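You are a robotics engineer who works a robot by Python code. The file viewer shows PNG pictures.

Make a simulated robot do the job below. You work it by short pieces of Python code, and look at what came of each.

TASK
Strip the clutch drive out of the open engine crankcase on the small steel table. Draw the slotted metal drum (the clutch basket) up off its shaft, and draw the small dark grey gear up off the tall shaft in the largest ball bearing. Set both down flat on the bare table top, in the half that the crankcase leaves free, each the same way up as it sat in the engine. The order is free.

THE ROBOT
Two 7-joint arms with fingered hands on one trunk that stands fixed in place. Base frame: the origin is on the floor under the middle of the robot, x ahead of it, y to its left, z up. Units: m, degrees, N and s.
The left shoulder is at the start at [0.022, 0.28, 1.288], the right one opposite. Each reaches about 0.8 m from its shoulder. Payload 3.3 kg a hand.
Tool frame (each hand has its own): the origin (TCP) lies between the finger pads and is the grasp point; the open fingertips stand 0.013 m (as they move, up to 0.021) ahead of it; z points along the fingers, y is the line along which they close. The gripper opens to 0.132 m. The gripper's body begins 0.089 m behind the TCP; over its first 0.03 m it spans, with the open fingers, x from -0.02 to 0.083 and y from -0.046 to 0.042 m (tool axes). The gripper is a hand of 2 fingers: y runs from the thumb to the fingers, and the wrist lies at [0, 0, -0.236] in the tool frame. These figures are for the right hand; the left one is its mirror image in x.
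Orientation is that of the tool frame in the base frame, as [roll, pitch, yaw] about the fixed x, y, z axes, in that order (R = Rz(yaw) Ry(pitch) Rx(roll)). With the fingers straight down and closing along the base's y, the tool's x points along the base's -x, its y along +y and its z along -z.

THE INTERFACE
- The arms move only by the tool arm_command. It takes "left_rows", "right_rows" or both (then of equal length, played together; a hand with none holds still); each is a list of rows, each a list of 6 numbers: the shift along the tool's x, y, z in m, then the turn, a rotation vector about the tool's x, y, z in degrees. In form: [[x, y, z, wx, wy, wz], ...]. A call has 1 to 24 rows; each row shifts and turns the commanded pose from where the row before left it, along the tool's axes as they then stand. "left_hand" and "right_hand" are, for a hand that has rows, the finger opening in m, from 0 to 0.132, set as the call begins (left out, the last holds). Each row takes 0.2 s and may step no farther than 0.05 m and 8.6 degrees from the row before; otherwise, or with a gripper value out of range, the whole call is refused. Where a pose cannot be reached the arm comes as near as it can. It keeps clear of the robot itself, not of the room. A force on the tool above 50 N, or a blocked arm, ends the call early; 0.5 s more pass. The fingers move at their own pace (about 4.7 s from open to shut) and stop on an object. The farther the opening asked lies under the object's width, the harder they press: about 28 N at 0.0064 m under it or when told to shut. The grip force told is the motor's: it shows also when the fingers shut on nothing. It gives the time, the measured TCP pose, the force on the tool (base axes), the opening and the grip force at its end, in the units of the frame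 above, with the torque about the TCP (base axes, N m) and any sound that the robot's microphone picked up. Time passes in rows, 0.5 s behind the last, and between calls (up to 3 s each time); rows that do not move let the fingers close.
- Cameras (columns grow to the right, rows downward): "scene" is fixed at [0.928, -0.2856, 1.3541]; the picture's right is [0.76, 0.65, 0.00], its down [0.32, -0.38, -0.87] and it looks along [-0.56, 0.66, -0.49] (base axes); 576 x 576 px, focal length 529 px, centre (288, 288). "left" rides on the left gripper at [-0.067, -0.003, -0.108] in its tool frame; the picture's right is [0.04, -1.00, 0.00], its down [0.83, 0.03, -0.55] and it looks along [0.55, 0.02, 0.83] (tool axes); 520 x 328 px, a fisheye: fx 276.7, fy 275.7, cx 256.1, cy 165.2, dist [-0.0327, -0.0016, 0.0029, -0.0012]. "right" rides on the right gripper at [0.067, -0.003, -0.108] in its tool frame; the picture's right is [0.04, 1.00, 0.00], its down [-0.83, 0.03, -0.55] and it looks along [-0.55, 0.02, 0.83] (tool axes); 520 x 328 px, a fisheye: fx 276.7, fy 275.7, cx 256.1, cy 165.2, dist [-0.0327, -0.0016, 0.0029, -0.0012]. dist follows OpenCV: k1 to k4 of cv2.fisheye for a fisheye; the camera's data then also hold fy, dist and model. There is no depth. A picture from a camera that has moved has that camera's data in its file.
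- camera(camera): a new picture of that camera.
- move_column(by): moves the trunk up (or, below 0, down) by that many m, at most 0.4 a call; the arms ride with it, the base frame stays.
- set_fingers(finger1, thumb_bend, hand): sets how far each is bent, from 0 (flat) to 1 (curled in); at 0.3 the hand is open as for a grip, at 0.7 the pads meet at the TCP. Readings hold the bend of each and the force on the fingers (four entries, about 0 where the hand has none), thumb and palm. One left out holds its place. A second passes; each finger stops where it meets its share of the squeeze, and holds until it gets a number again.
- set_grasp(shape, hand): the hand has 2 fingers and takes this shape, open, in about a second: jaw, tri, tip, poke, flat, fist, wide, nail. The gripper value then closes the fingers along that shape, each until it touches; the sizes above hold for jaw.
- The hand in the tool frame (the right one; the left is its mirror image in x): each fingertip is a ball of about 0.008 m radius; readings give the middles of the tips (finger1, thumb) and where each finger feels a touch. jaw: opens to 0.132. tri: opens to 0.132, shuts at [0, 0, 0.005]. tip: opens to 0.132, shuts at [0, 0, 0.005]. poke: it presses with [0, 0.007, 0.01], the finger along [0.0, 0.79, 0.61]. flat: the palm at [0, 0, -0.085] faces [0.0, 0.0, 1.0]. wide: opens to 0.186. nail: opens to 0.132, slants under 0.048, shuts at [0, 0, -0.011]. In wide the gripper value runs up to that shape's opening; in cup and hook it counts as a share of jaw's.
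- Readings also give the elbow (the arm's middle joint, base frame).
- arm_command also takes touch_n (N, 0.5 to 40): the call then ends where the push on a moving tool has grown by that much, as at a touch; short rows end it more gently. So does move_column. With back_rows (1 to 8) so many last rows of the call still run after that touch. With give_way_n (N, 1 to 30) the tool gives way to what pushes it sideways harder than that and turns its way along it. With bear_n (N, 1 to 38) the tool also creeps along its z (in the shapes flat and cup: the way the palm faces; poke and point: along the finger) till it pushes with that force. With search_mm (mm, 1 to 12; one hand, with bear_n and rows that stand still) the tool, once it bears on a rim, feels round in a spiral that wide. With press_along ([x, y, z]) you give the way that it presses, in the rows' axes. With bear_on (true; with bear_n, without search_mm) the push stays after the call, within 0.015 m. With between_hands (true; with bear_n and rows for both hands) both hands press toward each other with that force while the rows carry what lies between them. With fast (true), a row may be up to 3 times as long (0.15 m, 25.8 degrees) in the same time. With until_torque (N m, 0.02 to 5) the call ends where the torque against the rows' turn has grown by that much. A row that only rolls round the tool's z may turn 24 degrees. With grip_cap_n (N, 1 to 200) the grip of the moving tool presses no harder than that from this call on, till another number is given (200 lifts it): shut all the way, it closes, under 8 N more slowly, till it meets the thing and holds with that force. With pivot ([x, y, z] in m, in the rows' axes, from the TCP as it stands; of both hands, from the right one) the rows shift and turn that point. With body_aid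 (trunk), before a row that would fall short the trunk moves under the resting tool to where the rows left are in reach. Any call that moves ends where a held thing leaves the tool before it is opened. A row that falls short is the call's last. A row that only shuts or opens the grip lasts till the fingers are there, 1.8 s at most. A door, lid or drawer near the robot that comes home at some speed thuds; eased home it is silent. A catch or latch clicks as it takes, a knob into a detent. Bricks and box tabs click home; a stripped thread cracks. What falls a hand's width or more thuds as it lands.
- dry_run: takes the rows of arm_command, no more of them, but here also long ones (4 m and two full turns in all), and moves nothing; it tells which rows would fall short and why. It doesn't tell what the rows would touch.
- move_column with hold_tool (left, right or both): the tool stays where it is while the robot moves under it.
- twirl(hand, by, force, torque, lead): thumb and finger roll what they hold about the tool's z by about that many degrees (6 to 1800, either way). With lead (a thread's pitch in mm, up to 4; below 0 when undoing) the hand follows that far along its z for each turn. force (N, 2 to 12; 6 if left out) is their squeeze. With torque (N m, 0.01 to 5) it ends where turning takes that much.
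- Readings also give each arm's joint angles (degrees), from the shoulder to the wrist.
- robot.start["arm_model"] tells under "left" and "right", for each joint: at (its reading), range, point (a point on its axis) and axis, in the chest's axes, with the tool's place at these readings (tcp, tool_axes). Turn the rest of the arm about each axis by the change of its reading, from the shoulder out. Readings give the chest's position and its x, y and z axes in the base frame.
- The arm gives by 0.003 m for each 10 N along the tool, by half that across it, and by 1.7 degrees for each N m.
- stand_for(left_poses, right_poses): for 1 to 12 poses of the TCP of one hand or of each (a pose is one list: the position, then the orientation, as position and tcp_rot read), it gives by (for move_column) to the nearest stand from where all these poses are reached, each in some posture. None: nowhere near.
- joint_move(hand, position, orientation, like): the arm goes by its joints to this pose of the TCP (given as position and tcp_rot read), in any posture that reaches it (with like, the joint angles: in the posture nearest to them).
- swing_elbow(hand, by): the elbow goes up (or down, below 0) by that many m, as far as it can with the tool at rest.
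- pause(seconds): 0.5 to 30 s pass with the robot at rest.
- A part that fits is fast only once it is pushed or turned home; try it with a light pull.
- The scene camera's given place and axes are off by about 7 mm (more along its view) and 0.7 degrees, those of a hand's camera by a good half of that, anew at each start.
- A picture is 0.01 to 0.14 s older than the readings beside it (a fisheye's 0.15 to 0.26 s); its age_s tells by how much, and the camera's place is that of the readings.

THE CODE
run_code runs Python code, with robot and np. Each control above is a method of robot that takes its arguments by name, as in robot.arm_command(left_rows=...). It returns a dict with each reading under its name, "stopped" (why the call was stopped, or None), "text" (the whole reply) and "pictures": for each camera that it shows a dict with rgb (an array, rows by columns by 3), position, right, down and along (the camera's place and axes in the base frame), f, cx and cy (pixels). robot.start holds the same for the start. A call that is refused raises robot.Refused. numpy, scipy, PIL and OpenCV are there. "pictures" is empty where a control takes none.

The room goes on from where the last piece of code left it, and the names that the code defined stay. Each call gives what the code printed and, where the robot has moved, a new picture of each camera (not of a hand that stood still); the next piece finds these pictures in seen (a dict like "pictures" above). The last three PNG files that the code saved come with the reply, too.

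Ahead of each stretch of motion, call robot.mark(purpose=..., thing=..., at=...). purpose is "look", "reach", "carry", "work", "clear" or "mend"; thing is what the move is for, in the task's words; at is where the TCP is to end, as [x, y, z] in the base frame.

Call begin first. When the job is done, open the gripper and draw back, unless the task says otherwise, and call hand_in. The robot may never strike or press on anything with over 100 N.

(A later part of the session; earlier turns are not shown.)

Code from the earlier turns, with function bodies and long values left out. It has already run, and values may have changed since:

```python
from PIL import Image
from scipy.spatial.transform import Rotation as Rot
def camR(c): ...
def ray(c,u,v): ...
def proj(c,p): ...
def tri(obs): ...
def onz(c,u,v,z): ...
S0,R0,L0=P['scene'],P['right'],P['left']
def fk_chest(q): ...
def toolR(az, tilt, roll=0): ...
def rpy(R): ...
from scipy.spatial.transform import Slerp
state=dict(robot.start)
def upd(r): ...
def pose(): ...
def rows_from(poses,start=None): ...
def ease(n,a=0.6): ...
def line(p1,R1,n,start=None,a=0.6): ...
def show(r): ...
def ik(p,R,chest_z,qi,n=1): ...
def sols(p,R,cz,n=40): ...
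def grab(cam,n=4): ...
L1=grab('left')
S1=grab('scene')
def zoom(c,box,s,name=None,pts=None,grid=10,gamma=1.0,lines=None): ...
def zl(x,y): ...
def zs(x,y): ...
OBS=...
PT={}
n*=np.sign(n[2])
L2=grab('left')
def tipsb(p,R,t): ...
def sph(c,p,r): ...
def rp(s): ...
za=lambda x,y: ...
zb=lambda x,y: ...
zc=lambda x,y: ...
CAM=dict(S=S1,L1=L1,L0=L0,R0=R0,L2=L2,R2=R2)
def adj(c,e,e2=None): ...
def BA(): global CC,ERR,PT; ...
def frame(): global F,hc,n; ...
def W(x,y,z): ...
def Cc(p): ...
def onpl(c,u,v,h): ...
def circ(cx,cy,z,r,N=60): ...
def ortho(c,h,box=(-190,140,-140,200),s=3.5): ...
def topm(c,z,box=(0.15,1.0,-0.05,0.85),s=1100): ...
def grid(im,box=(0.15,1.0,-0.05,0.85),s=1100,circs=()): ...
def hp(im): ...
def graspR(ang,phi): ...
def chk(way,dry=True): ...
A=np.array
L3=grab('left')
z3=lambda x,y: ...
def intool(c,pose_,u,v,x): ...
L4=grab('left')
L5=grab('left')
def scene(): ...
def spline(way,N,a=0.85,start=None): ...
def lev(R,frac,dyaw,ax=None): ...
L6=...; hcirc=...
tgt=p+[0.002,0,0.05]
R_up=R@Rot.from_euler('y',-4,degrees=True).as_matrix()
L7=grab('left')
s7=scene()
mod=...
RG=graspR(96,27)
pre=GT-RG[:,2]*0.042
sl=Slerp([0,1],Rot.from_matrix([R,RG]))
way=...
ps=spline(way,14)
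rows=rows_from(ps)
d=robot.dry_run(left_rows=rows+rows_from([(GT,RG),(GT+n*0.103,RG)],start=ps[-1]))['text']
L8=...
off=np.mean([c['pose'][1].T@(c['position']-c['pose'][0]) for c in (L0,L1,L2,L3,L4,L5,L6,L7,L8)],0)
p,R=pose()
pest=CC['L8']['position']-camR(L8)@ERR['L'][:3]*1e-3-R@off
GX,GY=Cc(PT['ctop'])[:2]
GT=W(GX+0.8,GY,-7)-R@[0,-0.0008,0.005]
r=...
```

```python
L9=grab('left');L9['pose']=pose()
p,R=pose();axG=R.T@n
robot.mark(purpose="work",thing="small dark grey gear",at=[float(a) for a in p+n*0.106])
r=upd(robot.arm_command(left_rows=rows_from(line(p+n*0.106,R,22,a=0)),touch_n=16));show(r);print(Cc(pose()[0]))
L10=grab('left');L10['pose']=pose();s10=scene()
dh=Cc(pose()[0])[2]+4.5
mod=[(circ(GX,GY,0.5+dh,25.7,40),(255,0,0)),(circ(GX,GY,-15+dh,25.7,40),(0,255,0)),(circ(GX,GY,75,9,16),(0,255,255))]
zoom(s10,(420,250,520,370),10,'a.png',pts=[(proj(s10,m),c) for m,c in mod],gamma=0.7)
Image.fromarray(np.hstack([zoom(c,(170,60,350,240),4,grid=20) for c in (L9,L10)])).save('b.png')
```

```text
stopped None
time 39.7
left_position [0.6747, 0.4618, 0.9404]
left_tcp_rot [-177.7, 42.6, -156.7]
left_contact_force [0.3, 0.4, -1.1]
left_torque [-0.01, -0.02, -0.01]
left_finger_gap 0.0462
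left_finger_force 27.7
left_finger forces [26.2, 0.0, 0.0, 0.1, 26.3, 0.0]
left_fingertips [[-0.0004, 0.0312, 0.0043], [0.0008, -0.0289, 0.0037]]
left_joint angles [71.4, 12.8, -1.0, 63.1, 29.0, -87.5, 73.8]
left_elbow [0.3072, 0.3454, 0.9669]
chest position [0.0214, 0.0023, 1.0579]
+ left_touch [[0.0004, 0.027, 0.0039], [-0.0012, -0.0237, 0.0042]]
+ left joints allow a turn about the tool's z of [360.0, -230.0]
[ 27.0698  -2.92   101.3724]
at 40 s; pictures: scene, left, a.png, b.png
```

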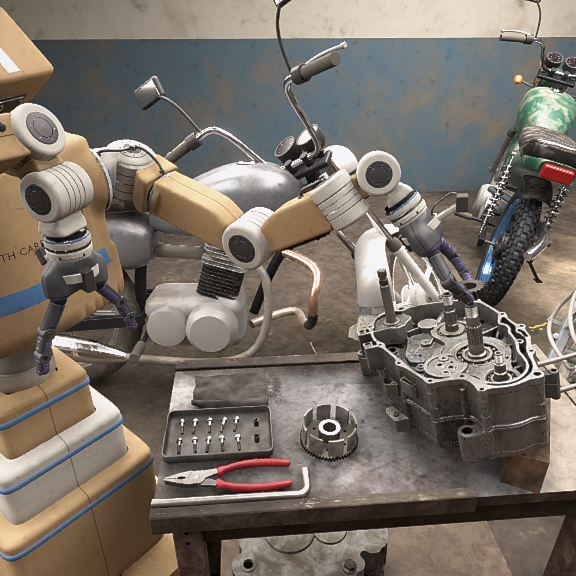

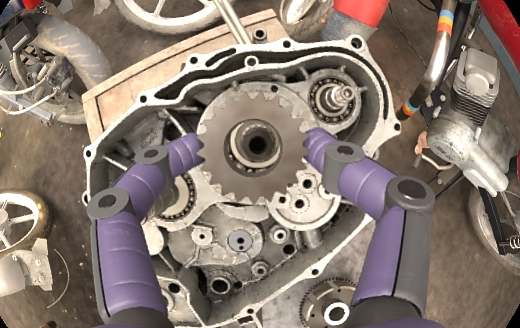

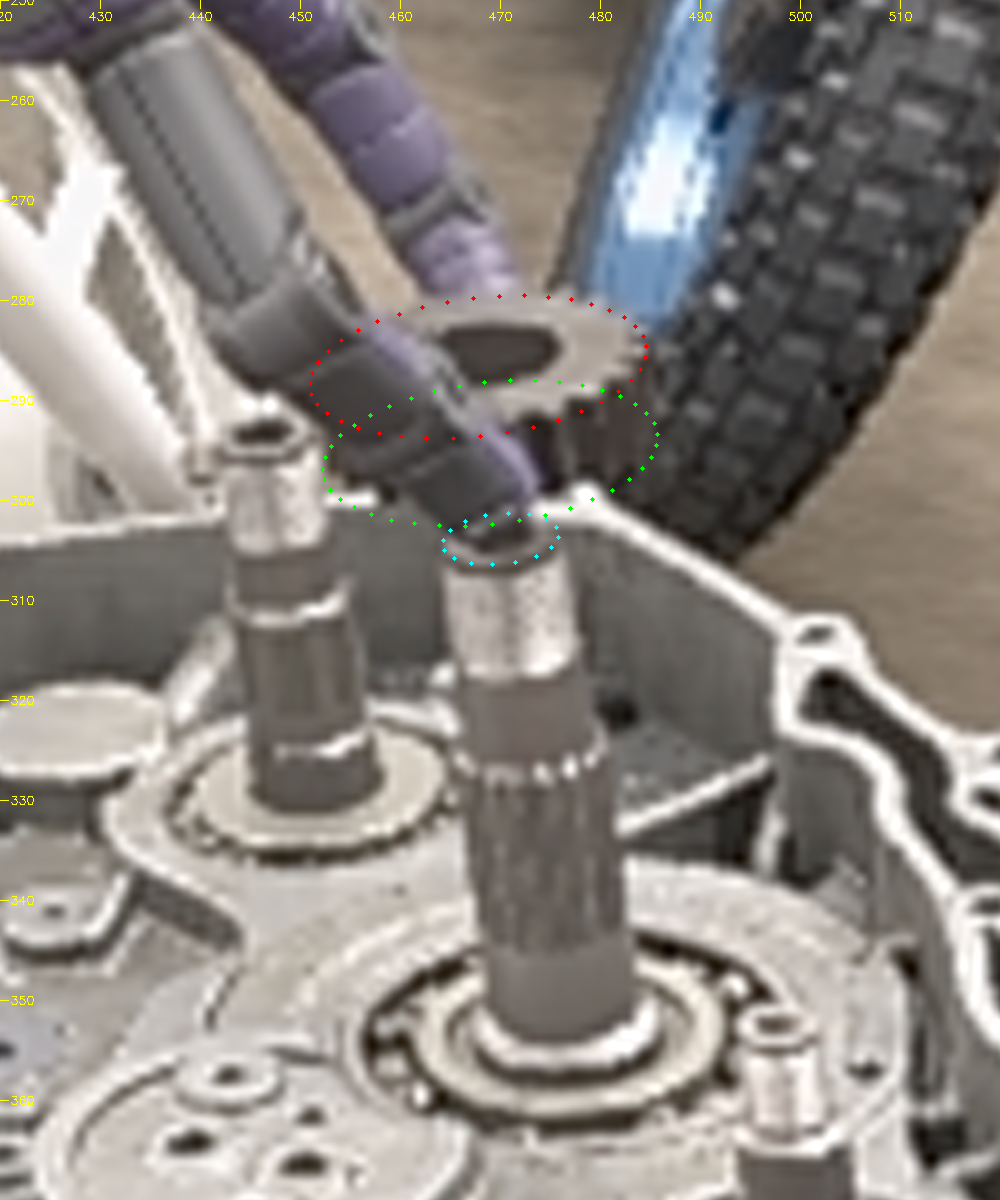

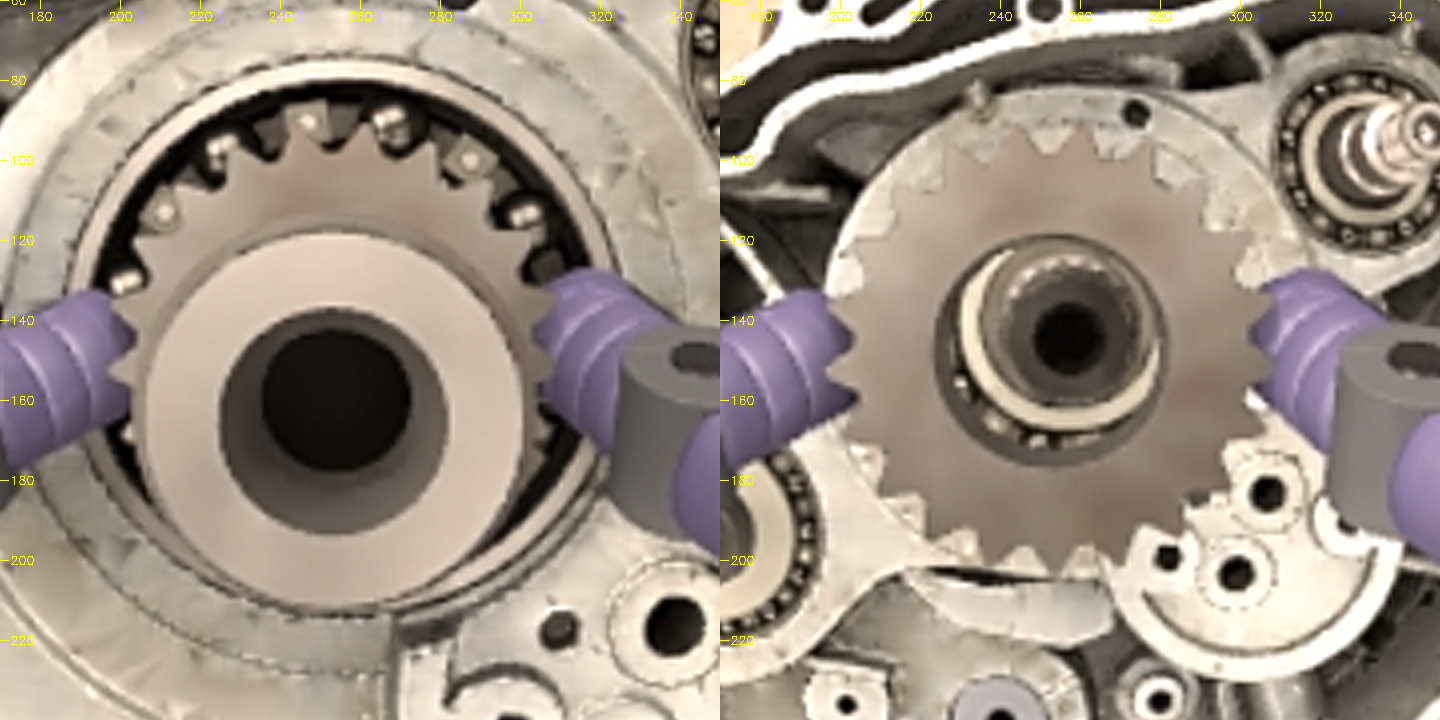

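```python
p,R=pose()
PG=A([0.456,0.356,0.673])
way=[(A([0.63,0.435,0.932]),lev(R,0.0,-2)),(A([0.575,0.39,0.908]),lev(R,0.05,-5)),(A([0.505,0.35,0.84]),lev(R,0.2,-8)),(A([0.468,0.35,0.77]),lev(R,0.6,-10)),(PG+[0,0,0.04],lev(R,0.95,-10)),(PG+[0,0,0.013],lev(R,1,-10))]
ps=spline(way,19)
rows=rows_from(ps);d=robot.dry_run(left_rows=rows)['text'];print(d)
if d.startswith('every row'):
    robot.mark(purpose="carry",thing="small dark grey gear",at=[float(a) for a in PG])
    r=upd(robot.arm_command(left_rows=rows));show(r);print(pose()[1]@axG)
    L11=grab('left');L11['pose']=pose();s11=scene()
    p=pose()[0];u,v=proj(s11,p)[0].astype(int)
    zoom(s11,(u-50,v-50,u+50,v+50),10,'a.png',pts=[(proj(s11,hcirc(p+[0.001,0,0.005],0.0257,30)),(255,0,0)),(proj(s11,hcirc(p+[0.001,0,-0.011],0.0257,30)),(0,255,0))],gamma=0.7)
    Image.fromarray(np.hstack([zoom(c,(170,60,350,240),4,grid=20) for c in (L10,L11)])).save('b.png')
```

```text
every row is in reach
left fingertips at the last pose, as now bent (base frame): [[0.452, 0.387, 0.682], [0.465, 0.328, 0.682]]
stopped None
time 44.7
left_position [0.4573, 0.3557, 0.6858]
left_tcp_rot [-179.9, 27.0, -168.3]
left_contact_force [0.8, 0.4, -2.0]
left_torque [0.0, -0.03, 0.0]
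left_finger_gap 0.0459
left_finger_force 27.7
left_finger forces [26.2, 0.0, 0.0, 0.1, 26.2, 0.0]
left_fingertips [[-0.0004, 0.0312, 0.0043], [0.0008, -0.0289, 0.0037]]
left_joint angles [16.0, 13.9, -10.0, 112.7, 41.5, -97.9, 72.6]
left_elbow [0.1199, 0.3458, 0.7826]
chest position [0.0216, 0.0015, 1.0559]
+ left_touch [[0.0004, 0.0269, 0.0043], [0.0002, -0.0236, 0.0042]]
+ left joints allow a turn about the tool's z of [300.0, -120.0]
[-0.0051 -0.0003  1.    ]
at 45 s; pictures: scene, left, a.png, b.png
```

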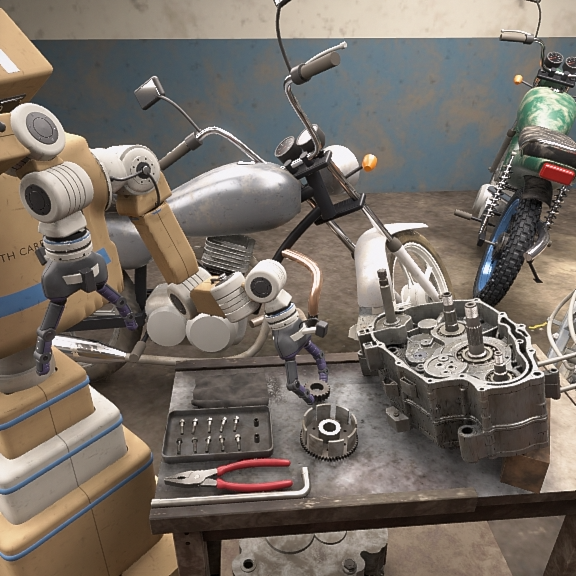

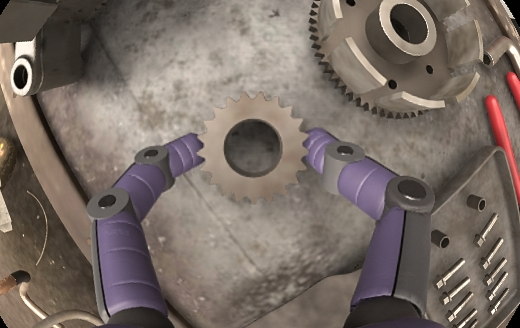

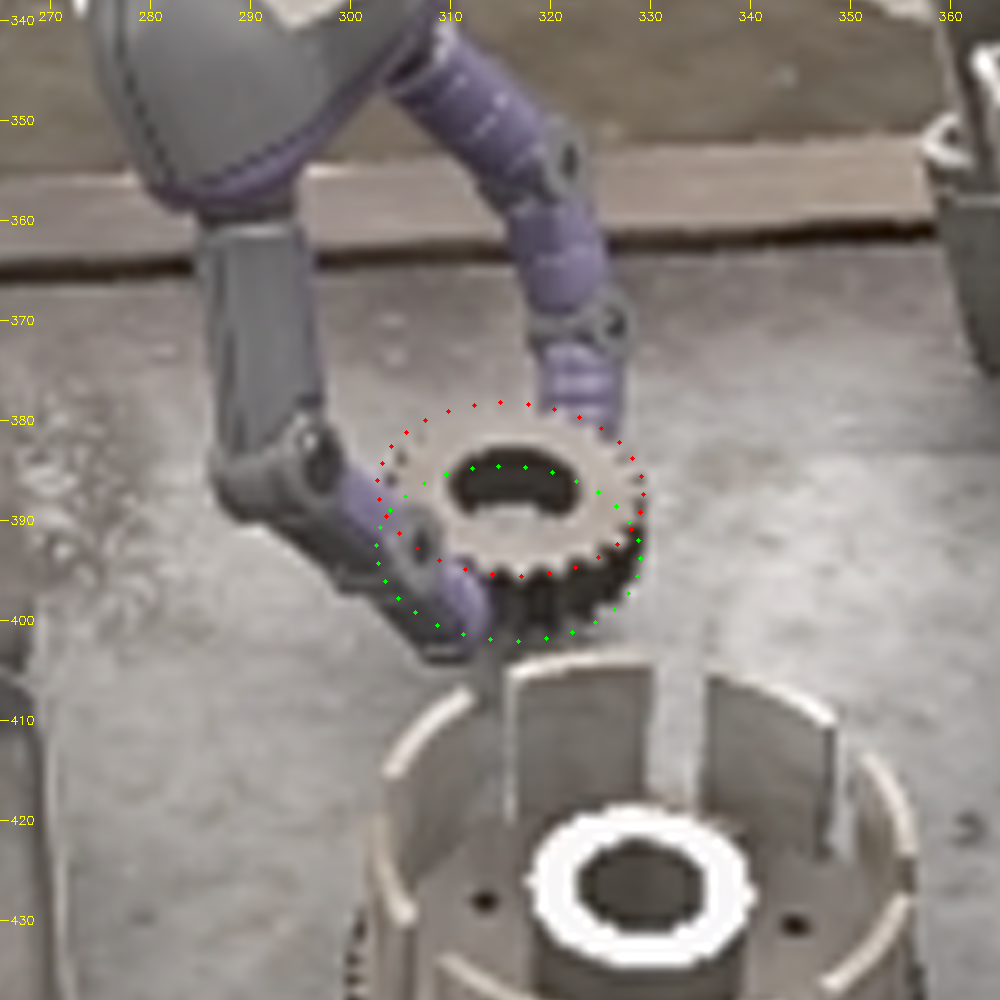

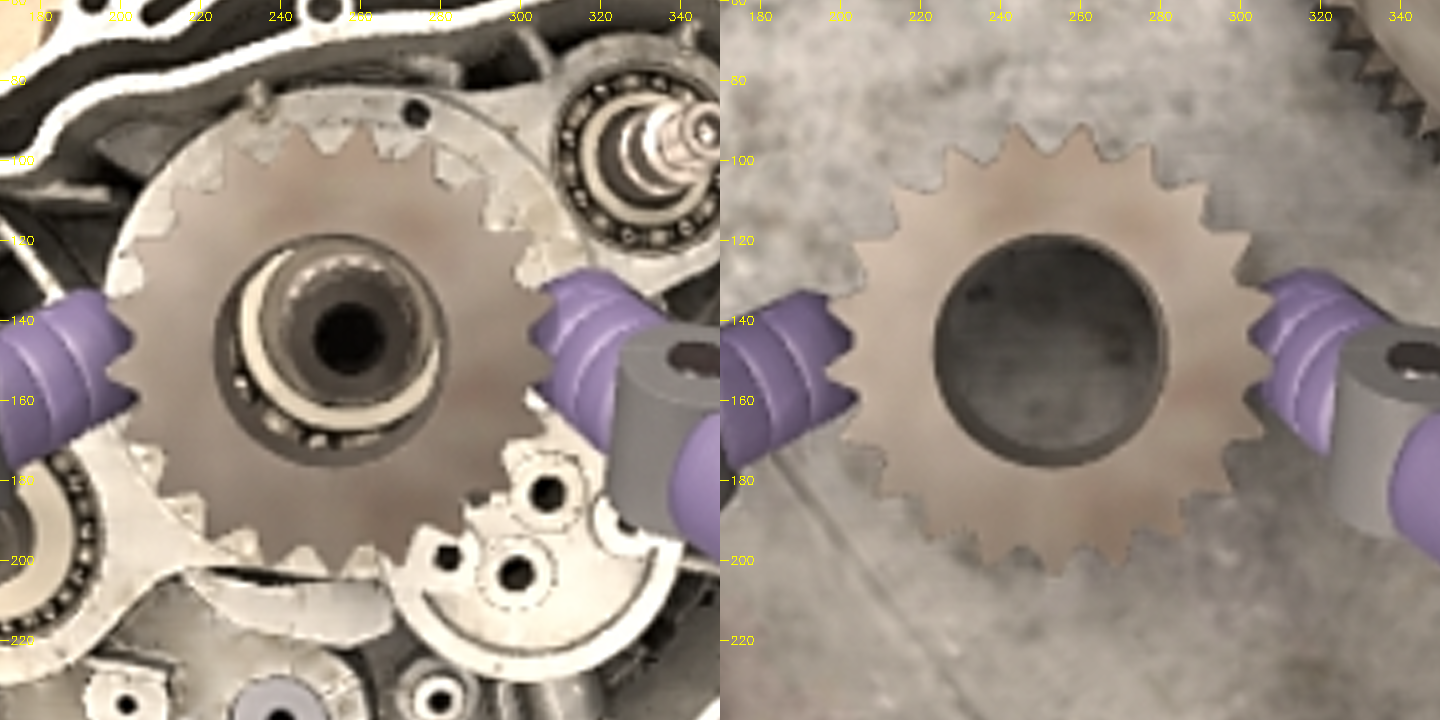

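```python
p,R=pose()
dz=np.cumsum([4,3,2,1.5,1.5,1.5,1.5,1.5,1.5,1.5])*1e-3
r=upd(robot.arm_command(left_rows=rows_from([(p-[0,0,d],R) for d in dz]),touch_n=3));show(r)
```

```text
stopped stopped in row 8 (left hand): the force on the tool changed by as much as was asked; the commanded pose now lies on the row's line, as far along as the tool got
time 46.8
left_position [0.4571, 0.3569, 0.6751]
left_tcp_rot [-179.9, 27.0, -168.3]
left_contact_force [-0.5, 0.2, 0.3]
left_torque [-0.01, 0.0, 0.03]
left_finger_gap 0.0459
left_finger_force 28.5
left_finger forces [26.9, 0.0, 0.1, 0.0, 27.3, 0.1]
left_fingertips [[-0.0004, 0.0312, 0.0043], [0.0008, -0.0289, 0.0037]]
left_joint angles [15.1, 11.6, -8.2, 111.0, 41.7, -95.2, 70.0]
left_elbow [0.1147, 0.3332, 0.7805]
chest position [0.0214, 0.0014, 1.0559]
+ left_touch [[0.001, 0.0274, 0.0039], [-0.0001, -0.0239, 0.0042]]
+ left joints allow a turn about the tool's z of [310.0, -120.0]
+ stopped in row 8 (left hand) the force on the tool changed by as much as was asked; the commanded pose now lies on the row's line, as far along as the tool got
at 47 s; pictures: scene, left
```

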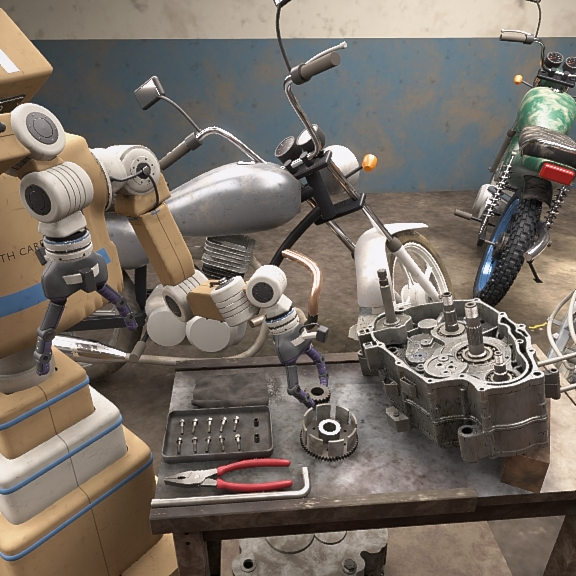

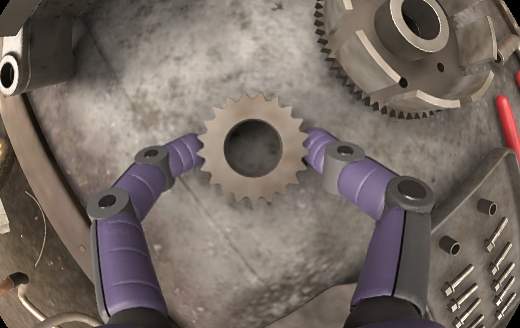

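```python
p,R=pose()
Ry=lambda a:R@Rot.from_euler('y',-a,degrees=True).as_matrix()
way=[(p+[-0.003,0,0.04],Ry(2)),(A([0.455,0.335,0.82]),Ry(19))]
rows=[[0]*6]+rows_from(spline(way,8));d=robot.dry_run(left_rows=rows)['text'];print(d)
if d.startswith('every row'):
    robot.mark(purpose="clear",thing="small dark grey gear",at=[0.455,0.335,0.82])
    r=upd(robot.arm_command(left_rows=rows,left_hand=0.075));show(r)
    L12=grab('left');s12=scene();c12=adj(L12,ERR['L'])
    mod=[(hcirc([0.4585,0.357,0.6755],0.0257,30),(255,0,0)),(hcirc([0.5425,0.287,0.7025],0.0464),(255,0,0))]
    zoom(s12,(270,365,390,480),9,'a.png',pts=[(proj(s12,m),c) for m,c in mod],gamma=0.8)
    Image.fromarray(np.hstack([zoom(c,(140,250,576,530),2,grid=0) for c in (S1,s12)])).save('b.png')
    zoom(c12,(0,0,520,328),2.5,'c.png',pts=[(proj(c12,m),c) for m,c in mod],grid=0)
```

```text
every row is in reach
left fingertips at the last pose, as now bent (base frame): [[0.451, 0.365, 0.816], [0.463, 0.306, 0.816]]
stopped None
time 51.0
left_position [0.4556, 0.3351, 0.8204]
left_tcp_rot [-179.8, 46.0, -167.8]
left_contact_force [-0.4, -0.1, -0.3]
left_torque [-0.02, 0.02, 0.01]
left_finger_gap 0.0763
left_finger_force 0.0
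left_finger forces [0.0, 0.0, 0.0, 0.0, 0.0, 0.1]
left_fingertips [[-0.0001, 0.0461, 0.0056], [0.0004, -0.0456, 0.0036]]
left_joint angles [20.2, 32.6, -23.5, 137.1, 30.3, -102.4, 105.4]
left_elbow [0.1288, 0.4256, 0.8186]
chest position [0.0213, 0.0016, 1.0559]
+ left joints allow a turn about the tool's z of [270.0, -60.0]
at 51 s; pictures: scene, left, a.png, b.png, c.png
```

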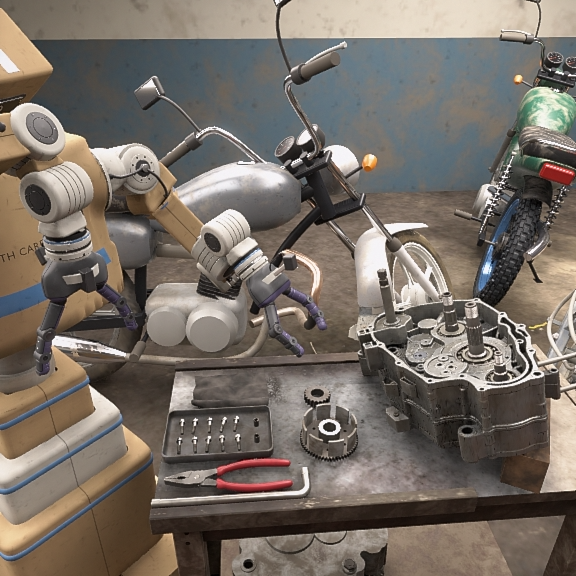

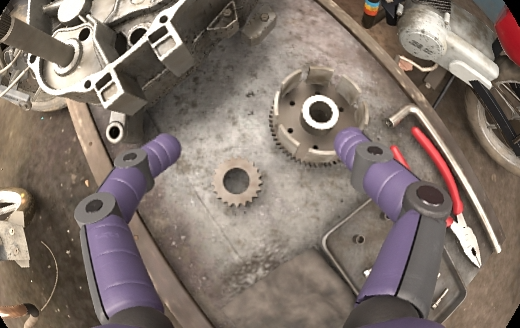

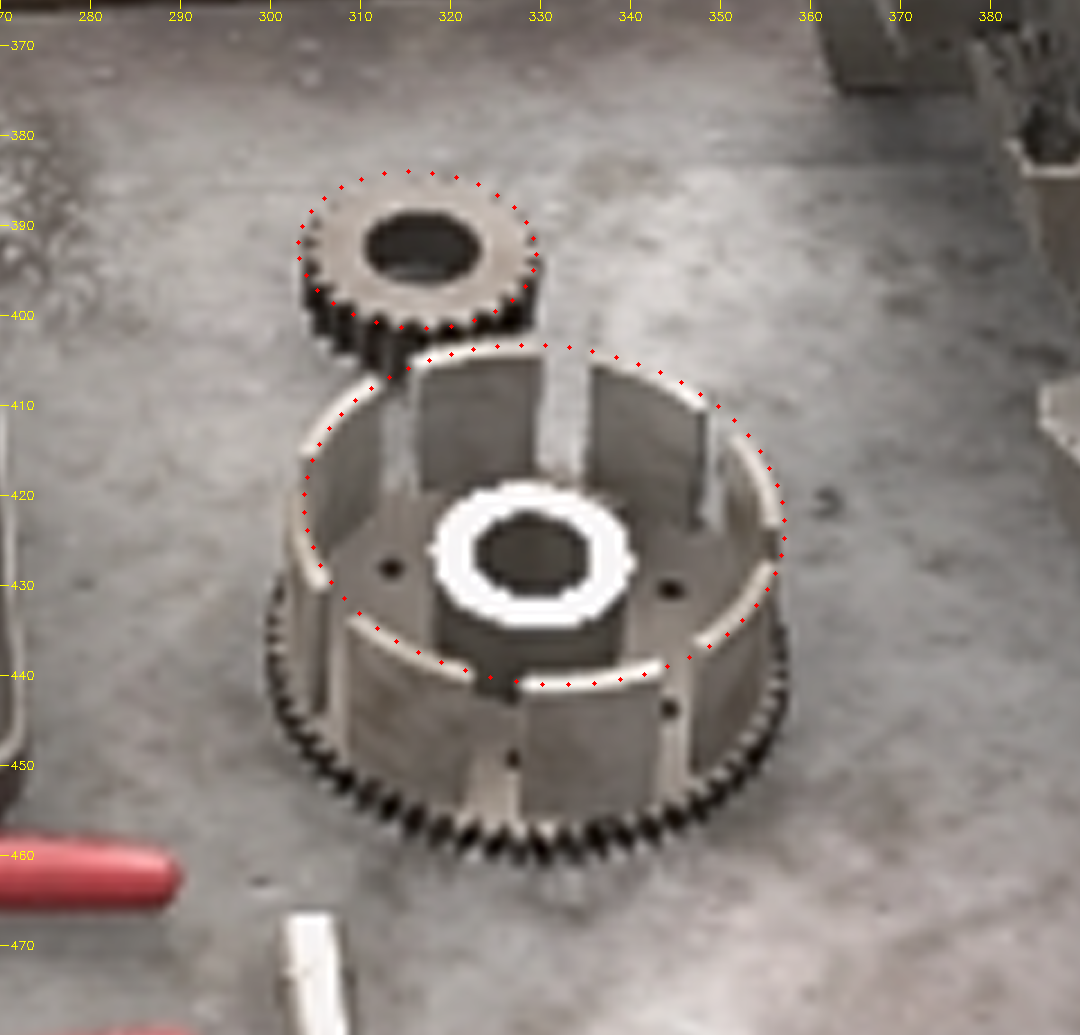

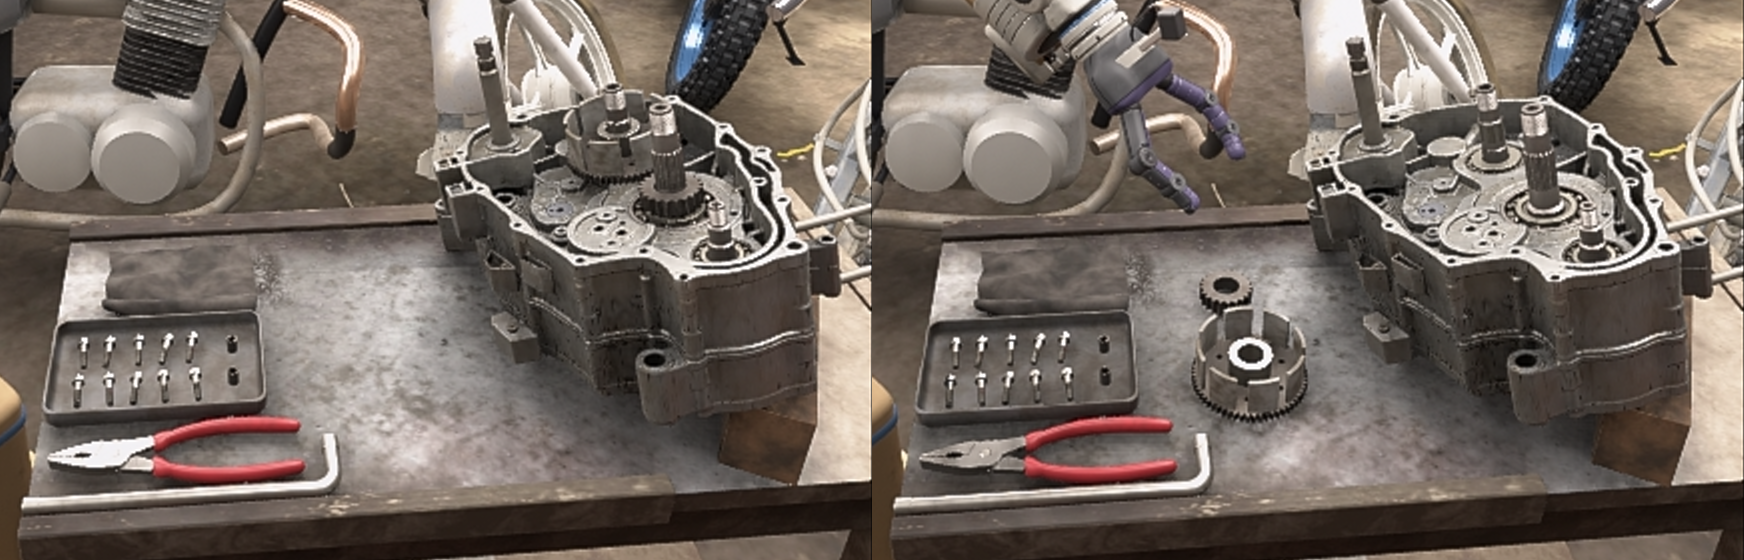

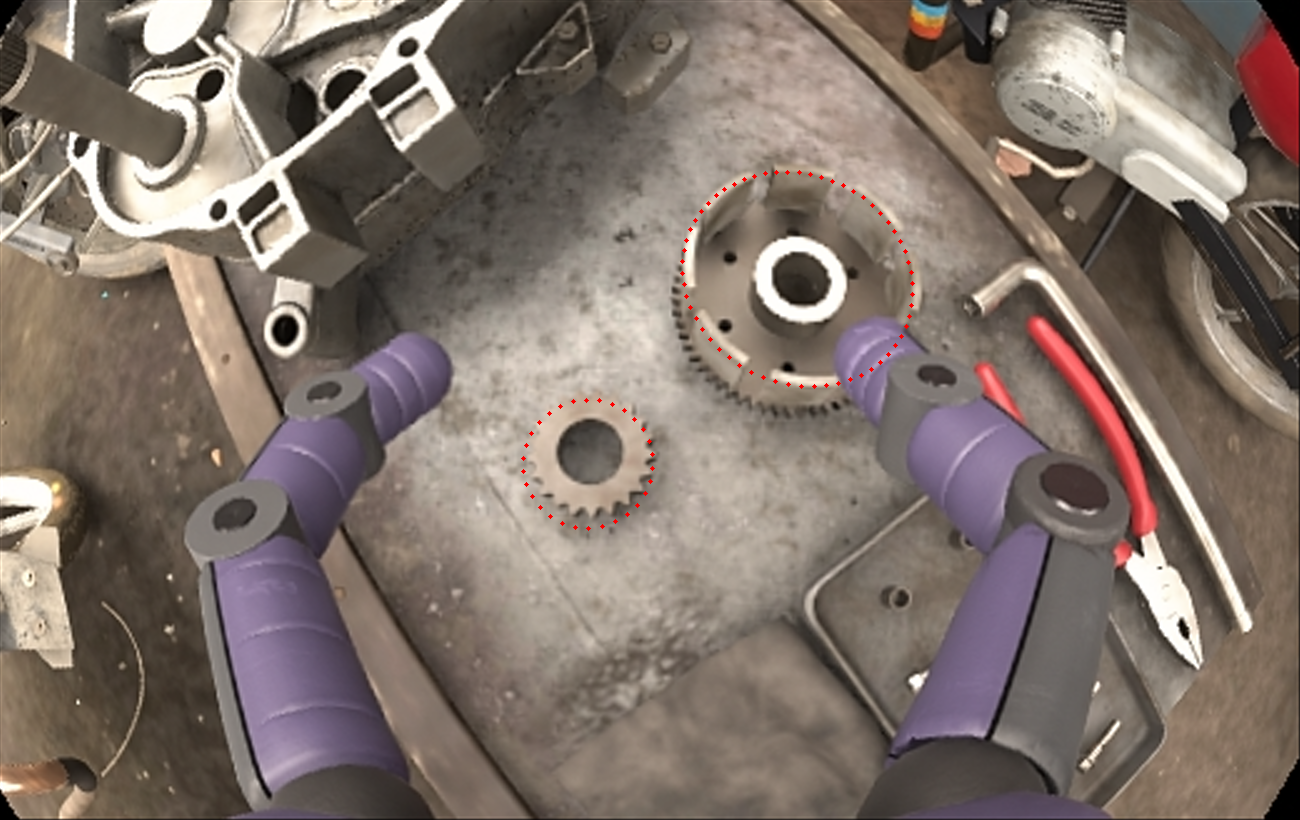

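Request:
hand_in()

```text
Handed in.
```

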